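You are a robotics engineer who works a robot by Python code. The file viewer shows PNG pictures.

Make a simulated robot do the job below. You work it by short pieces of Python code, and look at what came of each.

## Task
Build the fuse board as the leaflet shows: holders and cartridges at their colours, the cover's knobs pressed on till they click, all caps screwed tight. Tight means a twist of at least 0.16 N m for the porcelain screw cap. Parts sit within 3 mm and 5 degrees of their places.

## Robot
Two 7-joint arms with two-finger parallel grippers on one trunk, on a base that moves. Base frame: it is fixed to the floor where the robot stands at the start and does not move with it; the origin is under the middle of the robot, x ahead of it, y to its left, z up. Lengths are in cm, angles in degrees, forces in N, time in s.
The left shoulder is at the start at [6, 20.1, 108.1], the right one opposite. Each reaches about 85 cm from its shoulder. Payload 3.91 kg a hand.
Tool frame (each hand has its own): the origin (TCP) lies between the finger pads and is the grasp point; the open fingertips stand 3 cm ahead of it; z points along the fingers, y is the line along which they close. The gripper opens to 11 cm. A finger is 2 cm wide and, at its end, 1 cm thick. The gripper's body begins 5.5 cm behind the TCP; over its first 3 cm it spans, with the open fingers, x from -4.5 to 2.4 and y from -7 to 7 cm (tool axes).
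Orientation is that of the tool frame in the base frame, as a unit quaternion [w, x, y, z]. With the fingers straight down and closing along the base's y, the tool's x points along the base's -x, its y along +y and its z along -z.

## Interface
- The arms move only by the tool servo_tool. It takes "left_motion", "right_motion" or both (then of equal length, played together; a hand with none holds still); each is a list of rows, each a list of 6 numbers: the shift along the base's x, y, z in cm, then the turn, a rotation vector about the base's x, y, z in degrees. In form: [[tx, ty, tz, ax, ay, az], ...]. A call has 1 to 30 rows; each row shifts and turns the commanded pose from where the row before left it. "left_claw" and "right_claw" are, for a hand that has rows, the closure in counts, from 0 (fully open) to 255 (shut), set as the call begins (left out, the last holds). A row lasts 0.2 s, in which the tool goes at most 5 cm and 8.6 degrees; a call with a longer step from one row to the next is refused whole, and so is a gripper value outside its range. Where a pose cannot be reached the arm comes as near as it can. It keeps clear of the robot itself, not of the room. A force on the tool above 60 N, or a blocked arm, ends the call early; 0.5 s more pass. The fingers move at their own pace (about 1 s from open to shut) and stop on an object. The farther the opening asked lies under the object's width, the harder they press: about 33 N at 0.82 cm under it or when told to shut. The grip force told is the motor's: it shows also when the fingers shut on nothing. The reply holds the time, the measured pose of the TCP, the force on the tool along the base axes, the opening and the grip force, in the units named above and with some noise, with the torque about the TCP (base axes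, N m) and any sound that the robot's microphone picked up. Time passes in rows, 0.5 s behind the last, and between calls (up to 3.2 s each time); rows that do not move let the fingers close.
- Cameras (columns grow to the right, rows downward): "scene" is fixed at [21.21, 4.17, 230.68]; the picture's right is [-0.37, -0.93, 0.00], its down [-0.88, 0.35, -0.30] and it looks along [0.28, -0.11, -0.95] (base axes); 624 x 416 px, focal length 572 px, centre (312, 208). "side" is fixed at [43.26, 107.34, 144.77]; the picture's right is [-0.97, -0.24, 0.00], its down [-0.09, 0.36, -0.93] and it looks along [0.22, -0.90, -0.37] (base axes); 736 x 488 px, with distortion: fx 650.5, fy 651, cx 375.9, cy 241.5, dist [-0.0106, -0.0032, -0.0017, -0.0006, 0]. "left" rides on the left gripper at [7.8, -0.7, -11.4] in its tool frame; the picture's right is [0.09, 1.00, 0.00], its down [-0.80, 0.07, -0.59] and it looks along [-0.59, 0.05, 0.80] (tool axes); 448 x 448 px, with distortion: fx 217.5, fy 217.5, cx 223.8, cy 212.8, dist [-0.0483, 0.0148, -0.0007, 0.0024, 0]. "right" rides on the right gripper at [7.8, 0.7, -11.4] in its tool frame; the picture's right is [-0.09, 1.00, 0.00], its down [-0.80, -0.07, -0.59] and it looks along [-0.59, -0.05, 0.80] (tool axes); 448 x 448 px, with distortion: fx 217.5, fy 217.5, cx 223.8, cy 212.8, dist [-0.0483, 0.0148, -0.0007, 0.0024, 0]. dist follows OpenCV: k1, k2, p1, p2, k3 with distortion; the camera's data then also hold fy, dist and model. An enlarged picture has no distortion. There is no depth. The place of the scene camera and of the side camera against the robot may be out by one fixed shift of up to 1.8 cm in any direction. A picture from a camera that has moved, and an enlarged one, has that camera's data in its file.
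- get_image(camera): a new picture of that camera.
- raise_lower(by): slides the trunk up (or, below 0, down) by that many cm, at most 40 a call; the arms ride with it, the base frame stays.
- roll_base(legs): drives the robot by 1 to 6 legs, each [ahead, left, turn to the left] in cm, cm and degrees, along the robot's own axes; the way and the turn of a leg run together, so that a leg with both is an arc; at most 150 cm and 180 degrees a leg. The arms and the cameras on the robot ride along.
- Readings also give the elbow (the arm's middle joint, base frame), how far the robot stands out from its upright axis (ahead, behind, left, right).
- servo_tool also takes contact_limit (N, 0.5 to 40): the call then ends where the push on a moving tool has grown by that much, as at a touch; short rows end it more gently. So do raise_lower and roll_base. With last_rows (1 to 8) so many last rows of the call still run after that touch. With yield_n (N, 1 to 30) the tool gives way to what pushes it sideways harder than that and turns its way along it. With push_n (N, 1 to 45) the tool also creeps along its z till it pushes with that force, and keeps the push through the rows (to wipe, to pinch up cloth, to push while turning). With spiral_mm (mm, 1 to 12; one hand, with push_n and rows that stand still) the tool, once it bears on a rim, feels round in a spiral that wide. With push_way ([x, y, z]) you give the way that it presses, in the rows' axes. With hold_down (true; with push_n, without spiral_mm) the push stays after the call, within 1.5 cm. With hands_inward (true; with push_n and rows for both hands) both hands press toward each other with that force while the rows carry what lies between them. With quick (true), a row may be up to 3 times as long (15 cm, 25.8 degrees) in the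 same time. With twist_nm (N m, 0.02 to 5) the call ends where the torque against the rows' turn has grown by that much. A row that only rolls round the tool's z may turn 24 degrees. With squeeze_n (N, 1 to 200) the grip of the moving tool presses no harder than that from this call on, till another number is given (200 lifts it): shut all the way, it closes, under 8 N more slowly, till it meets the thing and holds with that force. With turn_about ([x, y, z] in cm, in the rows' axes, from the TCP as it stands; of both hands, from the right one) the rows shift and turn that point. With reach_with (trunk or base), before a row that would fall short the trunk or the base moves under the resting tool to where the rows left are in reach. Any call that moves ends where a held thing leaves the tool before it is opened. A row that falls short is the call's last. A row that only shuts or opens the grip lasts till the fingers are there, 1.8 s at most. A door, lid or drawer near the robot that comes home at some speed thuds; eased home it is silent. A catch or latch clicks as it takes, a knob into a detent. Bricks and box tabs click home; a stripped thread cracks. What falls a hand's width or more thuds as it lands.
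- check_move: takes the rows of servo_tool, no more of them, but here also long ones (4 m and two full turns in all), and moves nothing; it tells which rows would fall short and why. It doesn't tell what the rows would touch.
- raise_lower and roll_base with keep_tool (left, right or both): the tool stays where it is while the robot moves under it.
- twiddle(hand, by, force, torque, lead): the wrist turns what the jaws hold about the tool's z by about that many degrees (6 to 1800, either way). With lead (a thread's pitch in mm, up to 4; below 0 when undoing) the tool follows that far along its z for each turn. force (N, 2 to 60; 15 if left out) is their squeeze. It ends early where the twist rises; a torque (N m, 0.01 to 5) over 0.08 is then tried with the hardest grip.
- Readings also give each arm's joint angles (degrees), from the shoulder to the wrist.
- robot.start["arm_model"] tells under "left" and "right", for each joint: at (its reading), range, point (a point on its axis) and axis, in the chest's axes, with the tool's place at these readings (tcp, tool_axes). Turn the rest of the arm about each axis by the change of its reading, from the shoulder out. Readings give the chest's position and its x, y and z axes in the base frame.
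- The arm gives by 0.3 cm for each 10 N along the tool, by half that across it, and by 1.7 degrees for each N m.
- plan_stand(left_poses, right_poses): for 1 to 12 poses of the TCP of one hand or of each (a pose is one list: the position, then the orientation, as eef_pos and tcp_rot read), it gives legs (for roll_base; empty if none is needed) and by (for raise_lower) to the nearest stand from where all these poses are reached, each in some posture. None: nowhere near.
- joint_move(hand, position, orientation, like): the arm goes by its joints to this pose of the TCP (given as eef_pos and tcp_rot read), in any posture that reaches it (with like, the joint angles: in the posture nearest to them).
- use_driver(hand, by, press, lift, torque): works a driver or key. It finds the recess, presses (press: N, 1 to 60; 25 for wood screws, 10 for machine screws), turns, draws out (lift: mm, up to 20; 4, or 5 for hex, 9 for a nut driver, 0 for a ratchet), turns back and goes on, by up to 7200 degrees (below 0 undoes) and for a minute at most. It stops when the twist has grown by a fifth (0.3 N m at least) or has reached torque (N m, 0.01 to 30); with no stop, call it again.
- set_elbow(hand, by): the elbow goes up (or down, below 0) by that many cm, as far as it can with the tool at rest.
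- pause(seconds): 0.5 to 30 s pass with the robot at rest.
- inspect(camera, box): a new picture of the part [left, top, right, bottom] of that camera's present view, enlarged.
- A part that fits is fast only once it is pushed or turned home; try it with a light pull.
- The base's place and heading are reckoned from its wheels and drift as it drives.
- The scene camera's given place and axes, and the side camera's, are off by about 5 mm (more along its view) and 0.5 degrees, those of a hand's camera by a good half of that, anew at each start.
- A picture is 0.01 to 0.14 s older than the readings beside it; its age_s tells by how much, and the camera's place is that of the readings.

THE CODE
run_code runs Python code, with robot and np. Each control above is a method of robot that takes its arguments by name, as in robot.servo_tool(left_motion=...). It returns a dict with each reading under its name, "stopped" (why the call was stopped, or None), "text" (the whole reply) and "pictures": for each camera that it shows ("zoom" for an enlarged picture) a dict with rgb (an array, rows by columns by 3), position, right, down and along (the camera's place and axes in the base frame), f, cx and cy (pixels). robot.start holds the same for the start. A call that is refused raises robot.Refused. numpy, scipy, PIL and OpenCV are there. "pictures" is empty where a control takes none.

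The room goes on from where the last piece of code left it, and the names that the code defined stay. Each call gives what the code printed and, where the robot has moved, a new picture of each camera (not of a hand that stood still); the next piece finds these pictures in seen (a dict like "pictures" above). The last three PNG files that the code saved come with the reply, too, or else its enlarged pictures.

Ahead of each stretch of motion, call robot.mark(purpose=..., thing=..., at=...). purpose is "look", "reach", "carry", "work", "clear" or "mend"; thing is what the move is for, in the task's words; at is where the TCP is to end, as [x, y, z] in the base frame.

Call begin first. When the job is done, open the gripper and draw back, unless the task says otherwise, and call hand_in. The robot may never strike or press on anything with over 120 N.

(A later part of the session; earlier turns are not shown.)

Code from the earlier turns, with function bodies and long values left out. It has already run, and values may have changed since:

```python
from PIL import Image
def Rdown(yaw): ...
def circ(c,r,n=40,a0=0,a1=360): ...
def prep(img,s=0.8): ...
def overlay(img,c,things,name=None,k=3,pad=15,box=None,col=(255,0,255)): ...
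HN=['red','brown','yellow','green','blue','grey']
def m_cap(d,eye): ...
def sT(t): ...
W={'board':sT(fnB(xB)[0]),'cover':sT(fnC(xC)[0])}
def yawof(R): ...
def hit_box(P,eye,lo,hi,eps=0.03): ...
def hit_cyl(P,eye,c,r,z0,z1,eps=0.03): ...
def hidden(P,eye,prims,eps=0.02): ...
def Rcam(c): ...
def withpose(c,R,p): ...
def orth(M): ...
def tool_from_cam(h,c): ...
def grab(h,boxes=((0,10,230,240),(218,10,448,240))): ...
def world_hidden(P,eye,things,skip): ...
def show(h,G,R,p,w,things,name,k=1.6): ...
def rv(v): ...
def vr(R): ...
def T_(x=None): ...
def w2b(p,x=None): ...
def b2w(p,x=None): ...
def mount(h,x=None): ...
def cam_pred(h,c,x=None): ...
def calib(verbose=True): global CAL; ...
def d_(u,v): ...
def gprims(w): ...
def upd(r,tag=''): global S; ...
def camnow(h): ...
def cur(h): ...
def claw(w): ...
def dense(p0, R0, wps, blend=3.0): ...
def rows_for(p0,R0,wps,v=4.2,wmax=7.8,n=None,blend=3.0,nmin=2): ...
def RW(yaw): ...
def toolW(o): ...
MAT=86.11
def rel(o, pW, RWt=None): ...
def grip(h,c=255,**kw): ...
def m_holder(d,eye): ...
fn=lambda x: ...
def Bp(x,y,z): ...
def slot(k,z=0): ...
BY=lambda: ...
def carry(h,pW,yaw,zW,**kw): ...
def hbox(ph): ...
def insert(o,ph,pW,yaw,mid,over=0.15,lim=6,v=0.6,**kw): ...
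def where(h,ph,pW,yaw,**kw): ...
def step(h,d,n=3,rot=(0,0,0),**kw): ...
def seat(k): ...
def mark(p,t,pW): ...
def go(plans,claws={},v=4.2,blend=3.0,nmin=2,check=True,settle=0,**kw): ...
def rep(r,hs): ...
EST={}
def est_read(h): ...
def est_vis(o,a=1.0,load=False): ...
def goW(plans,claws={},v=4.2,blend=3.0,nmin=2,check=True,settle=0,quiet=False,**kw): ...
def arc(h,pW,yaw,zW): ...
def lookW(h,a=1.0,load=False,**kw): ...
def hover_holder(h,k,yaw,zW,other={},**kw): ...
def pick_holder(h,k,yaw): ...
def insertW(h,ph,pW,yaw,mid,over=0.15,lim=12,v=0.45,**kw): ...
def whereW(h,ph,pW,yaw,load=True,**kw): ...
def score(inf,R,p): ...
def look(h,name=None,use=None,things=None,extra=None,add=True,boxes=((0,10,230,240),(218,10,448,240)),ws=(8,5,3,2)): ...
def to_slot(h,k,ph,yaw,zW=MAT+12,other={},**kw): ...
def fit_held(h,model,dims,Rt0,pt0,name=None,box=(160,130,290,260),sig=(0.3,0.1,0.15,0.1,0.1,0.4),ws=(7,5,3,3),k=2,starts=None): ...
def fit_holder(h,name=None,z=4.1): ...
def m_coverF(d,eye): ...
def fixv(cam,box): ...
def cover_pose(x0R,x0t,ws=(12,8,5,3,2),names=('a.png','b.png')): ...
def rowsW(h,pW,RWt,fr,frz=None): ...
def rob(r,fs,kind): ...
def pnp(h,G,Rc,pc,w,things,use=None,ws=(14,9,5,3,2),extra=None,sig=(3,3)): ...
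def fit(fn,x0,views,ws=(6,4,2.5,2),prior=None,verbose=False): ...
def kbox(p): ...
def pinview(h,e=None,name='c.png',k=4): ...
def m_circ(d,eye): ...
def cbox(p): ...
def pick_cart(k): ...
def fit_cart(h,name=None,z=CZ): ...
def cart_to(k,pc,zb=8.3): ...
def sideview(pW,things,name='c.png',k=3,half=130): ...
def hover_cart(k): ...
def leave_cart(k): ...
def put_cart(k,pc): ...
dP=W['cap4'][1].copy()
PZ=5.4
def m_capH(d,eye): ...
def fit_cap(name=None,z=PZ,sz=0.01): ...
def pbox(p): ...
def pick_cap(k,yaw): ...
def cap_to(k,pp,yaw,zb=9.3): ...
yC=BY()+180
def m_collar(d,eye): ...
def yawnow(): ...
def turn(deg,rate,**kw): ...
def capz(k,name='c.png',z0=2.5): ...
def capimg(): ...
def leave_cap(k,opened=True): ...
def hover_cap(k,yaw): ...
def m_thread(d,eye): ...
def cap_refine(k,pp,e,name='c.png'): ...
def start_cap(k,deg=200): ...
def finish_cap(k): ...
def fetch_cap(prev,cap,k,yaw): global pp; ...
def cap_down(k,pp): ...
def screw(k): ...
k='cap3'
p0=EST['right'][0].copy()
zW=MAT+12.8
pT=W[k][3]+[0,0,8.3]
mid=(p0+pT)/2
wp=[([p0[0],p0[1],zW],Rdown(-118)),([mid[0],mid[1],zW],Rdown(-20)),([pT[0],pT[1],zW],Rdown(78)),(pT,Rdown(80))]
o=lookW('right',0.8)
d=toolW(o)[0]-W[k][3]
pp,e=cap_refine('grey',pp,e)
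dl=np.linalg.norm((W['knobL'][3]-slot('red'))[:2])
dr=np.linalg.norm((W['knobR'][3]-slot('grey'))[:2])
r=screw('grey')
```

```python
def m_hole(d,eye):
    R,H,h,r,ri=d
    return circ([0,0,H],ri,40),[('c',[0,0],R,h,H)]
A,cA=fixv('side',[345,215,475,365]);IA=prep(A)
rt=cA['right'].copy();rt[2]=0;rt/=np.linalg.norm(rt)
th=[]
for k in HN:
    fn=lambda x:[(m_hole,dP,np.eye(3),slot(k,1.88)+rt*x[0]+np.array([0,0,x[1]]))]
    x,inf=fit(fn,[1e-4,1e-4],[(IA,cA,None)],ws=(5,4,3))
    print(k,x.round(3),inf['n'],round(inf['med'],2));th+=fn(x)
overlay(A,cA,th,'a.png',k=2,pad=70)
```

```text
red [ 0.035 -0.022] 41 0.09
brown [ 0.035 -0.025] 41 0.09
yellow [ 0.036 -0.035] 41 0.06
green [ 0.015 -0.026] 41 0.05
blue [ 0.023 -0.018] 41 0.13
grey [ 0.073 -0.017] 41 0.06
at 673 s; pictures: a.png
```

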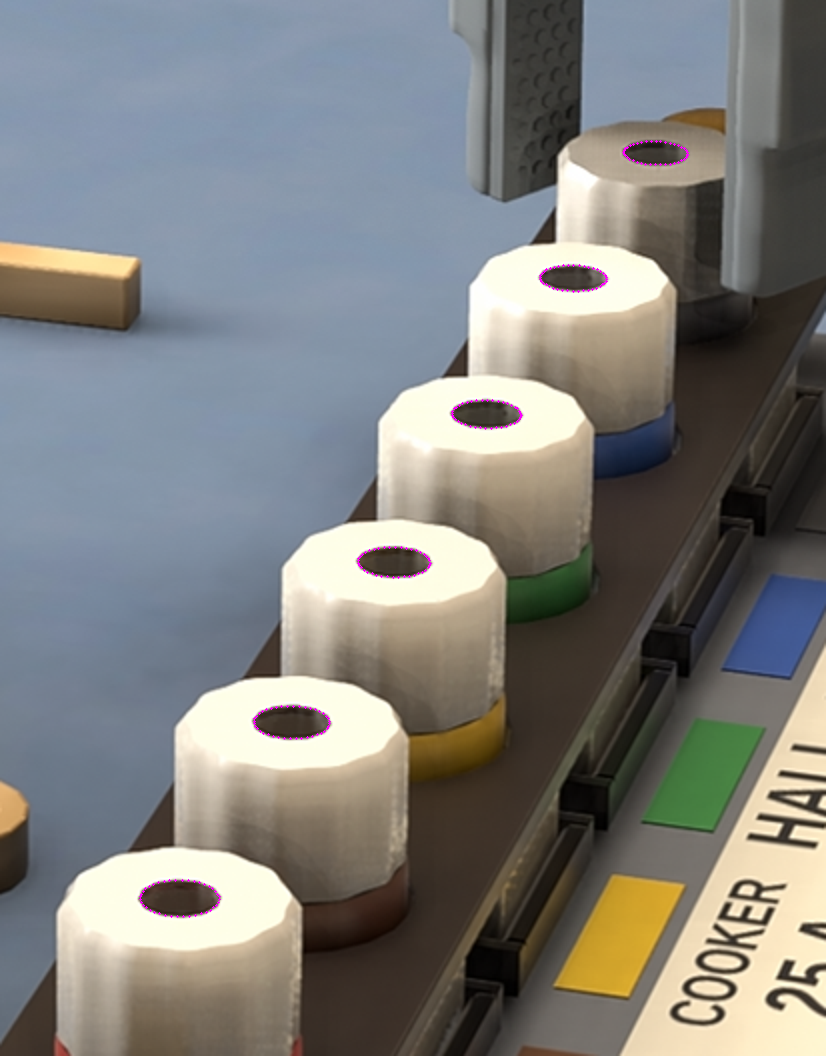

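```python
W['s_grey']=[m_cap,dP,np.eye(3),slot('grey',1.88)];W.pop('c_grey',None)
mark('clear','screw cap',np.array([56,-38,106.]))
p0,R0=EST['right']
wp=[([p0[0],p0[1],102.],R0),([56,-38,106.],Rdown(-105))]
r=goW({'right':wp},claws={'right':0},settle=1)
A,cA=fixv('scene',[185,165,385,285])
th=[W['s_'+k] for k in HN]+[W['knobL'],W['knobR'],W['cover']]
Image.fromarray(np.asarray(A).astype('uint8')).save('a.png')
overlay(A,cA,th,'b.png',k=1.3,pad=60)
B,cB=fixv('side',[345,215,485,375])
overlay(B,cB,th,'c.png',k=1.3,pad=120)
```

```text
right pos [55.73, -38.45, 107.01] F [-0.4, -0.3, 0.6] M [0.0, -0.01, -0.01] w 11.0 g 0.1 J [-41, 16, -62, 101, -5, 65, 88]
    t: 675.7
at 676 s; pictures: scene, right, side, a.png, b.png, c.png
```

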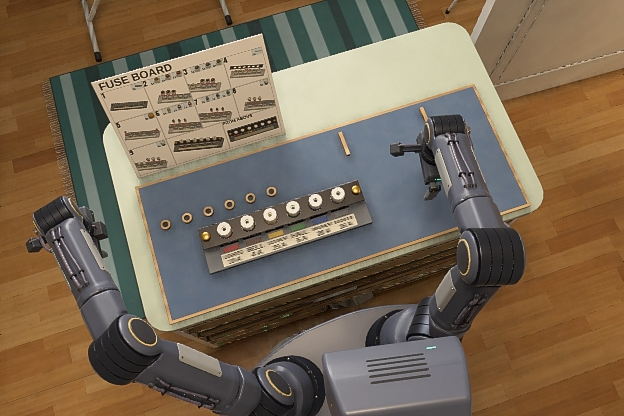

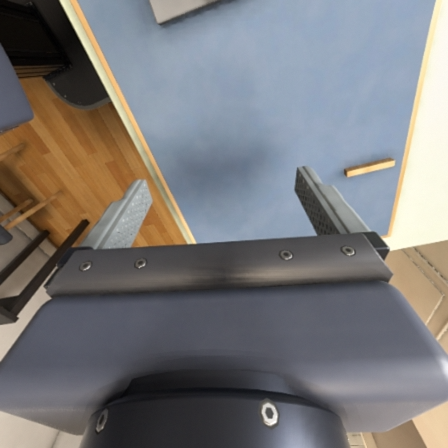

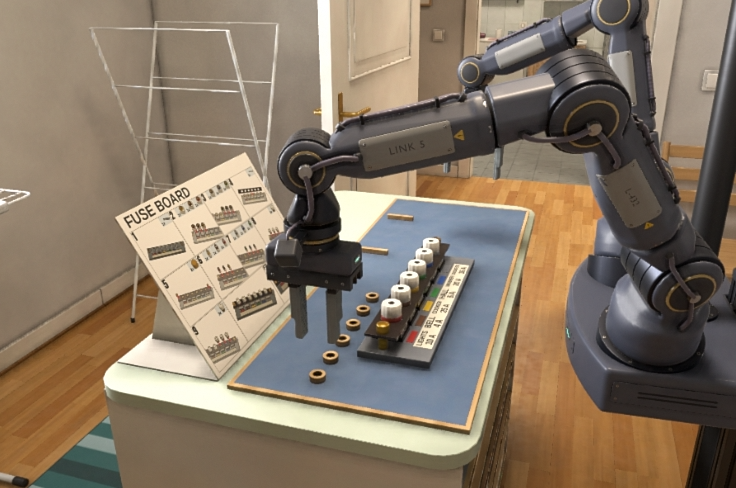

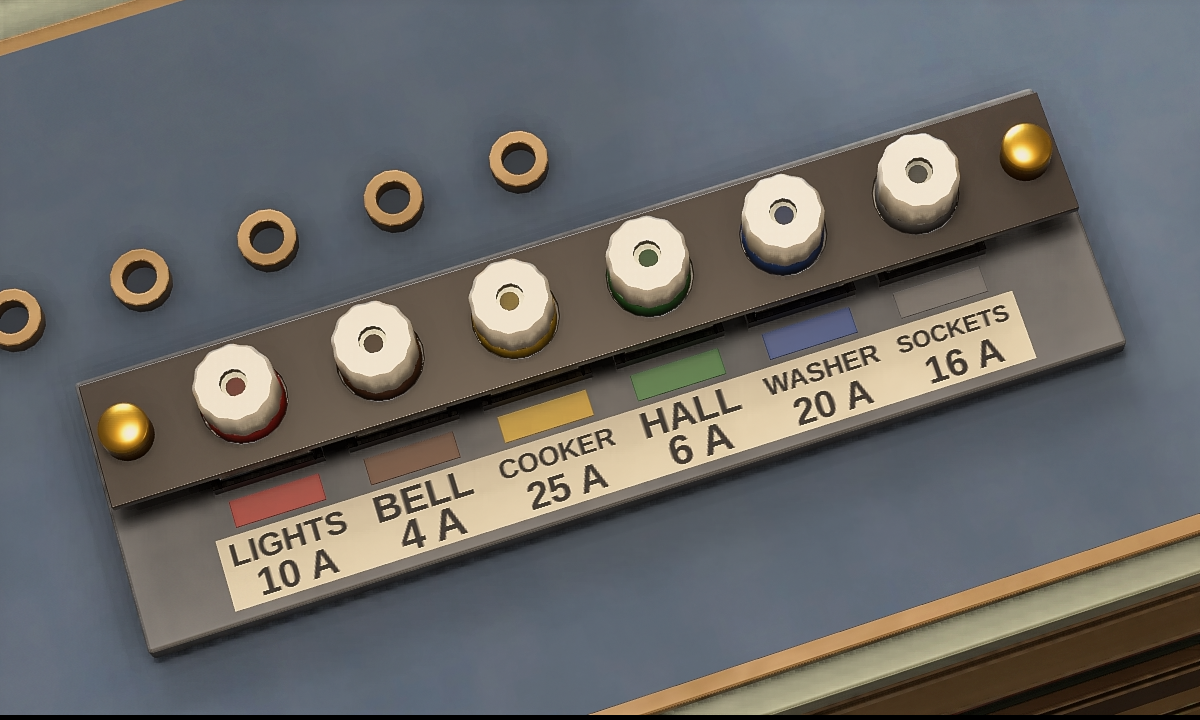

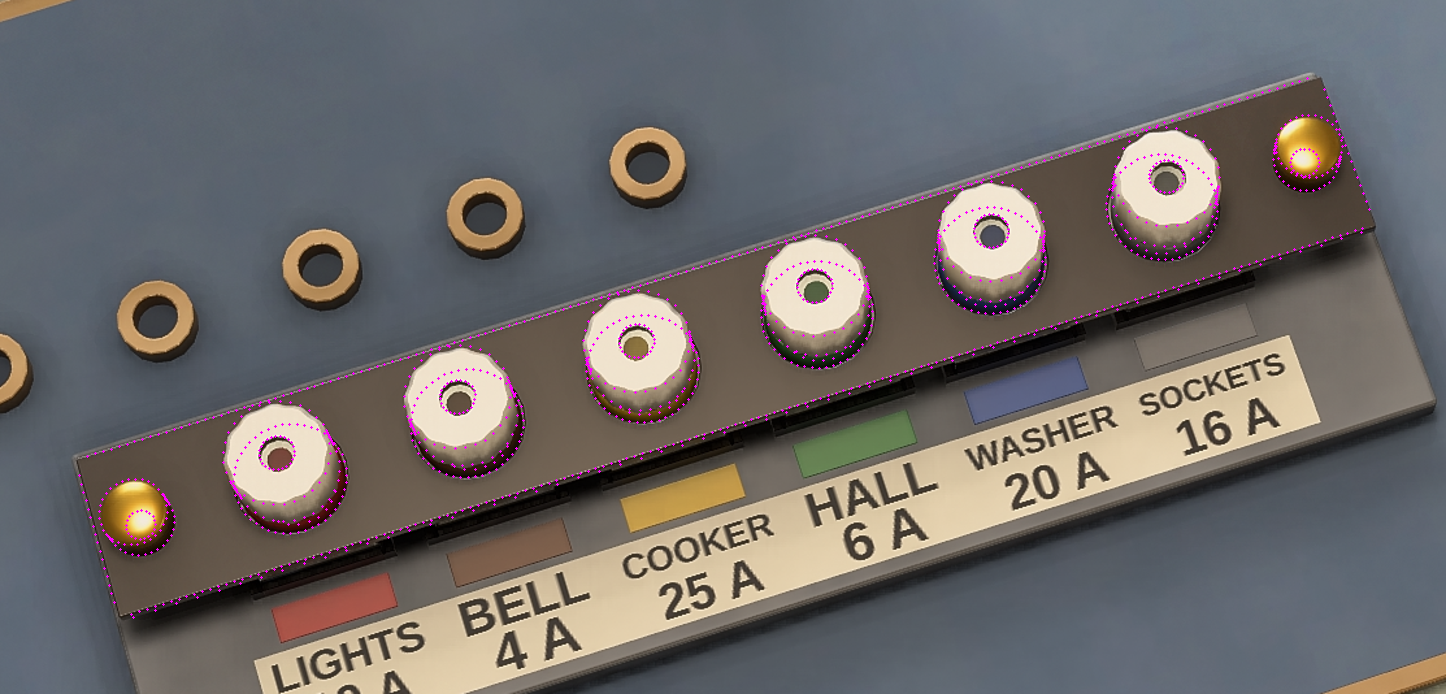

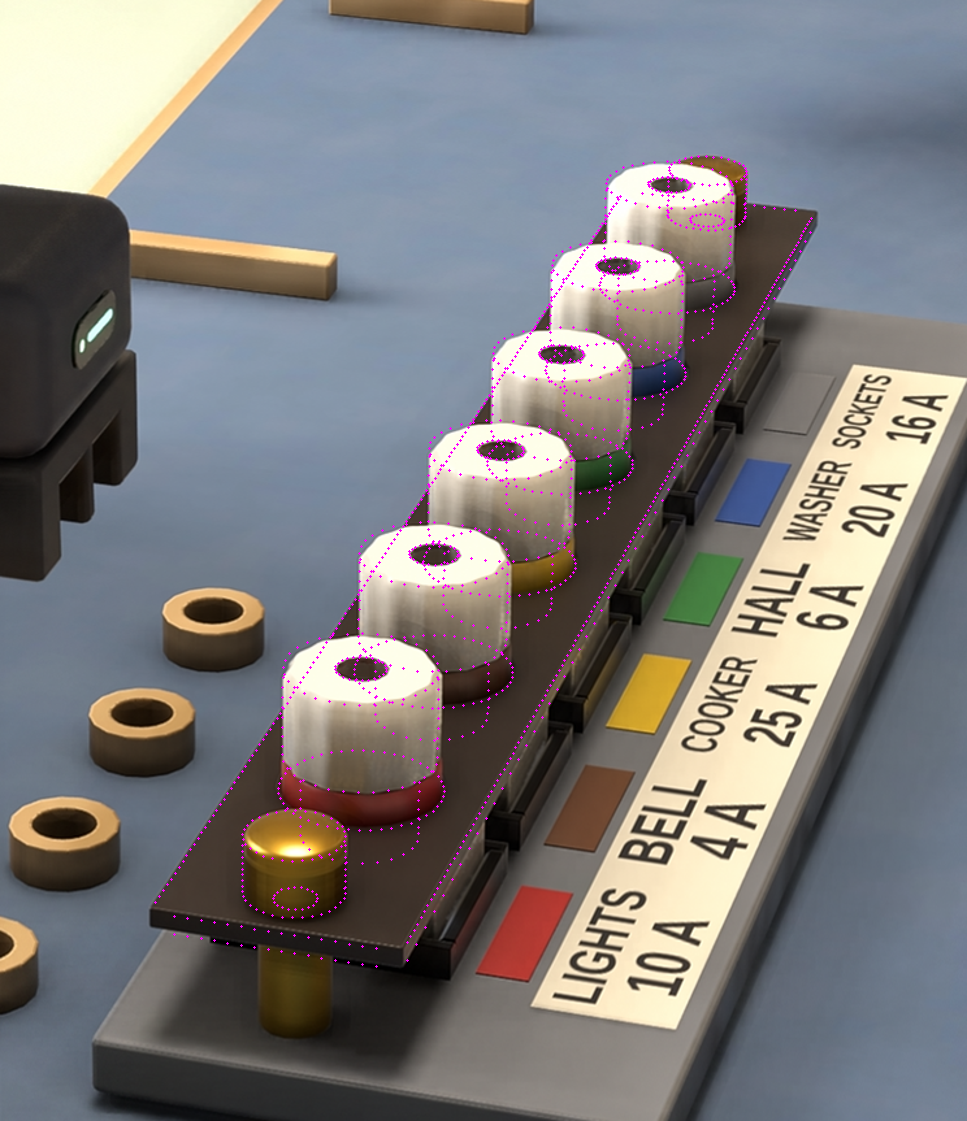

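```python
A,cA=fixv('scene',[88,28,290,185]);Image.fromarray(np.asarray(A).astype('uint8')).save('a.png')
```

```text
at 676 s; pictures: a.png
```

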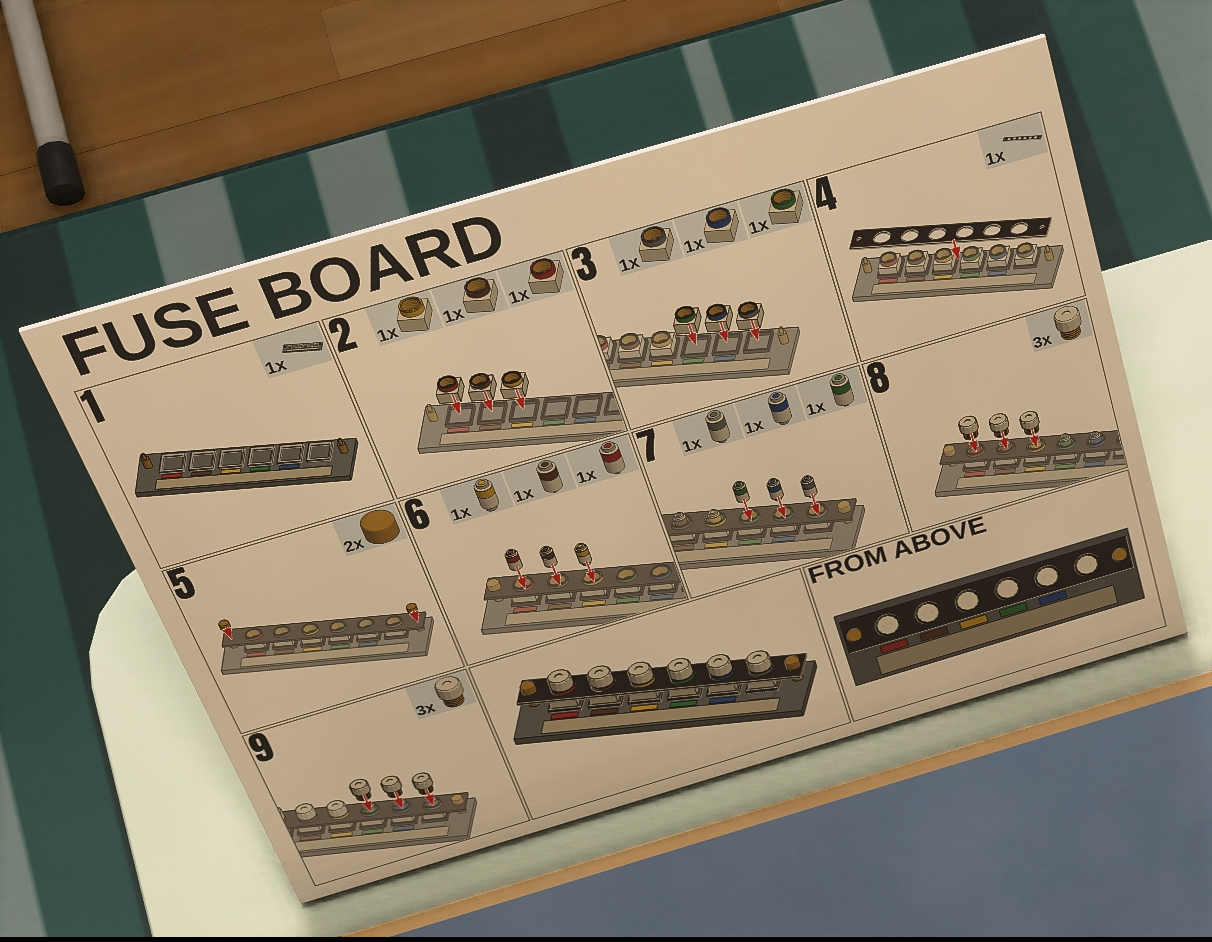

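Request:
hand_in()

```text
Handed in.
```

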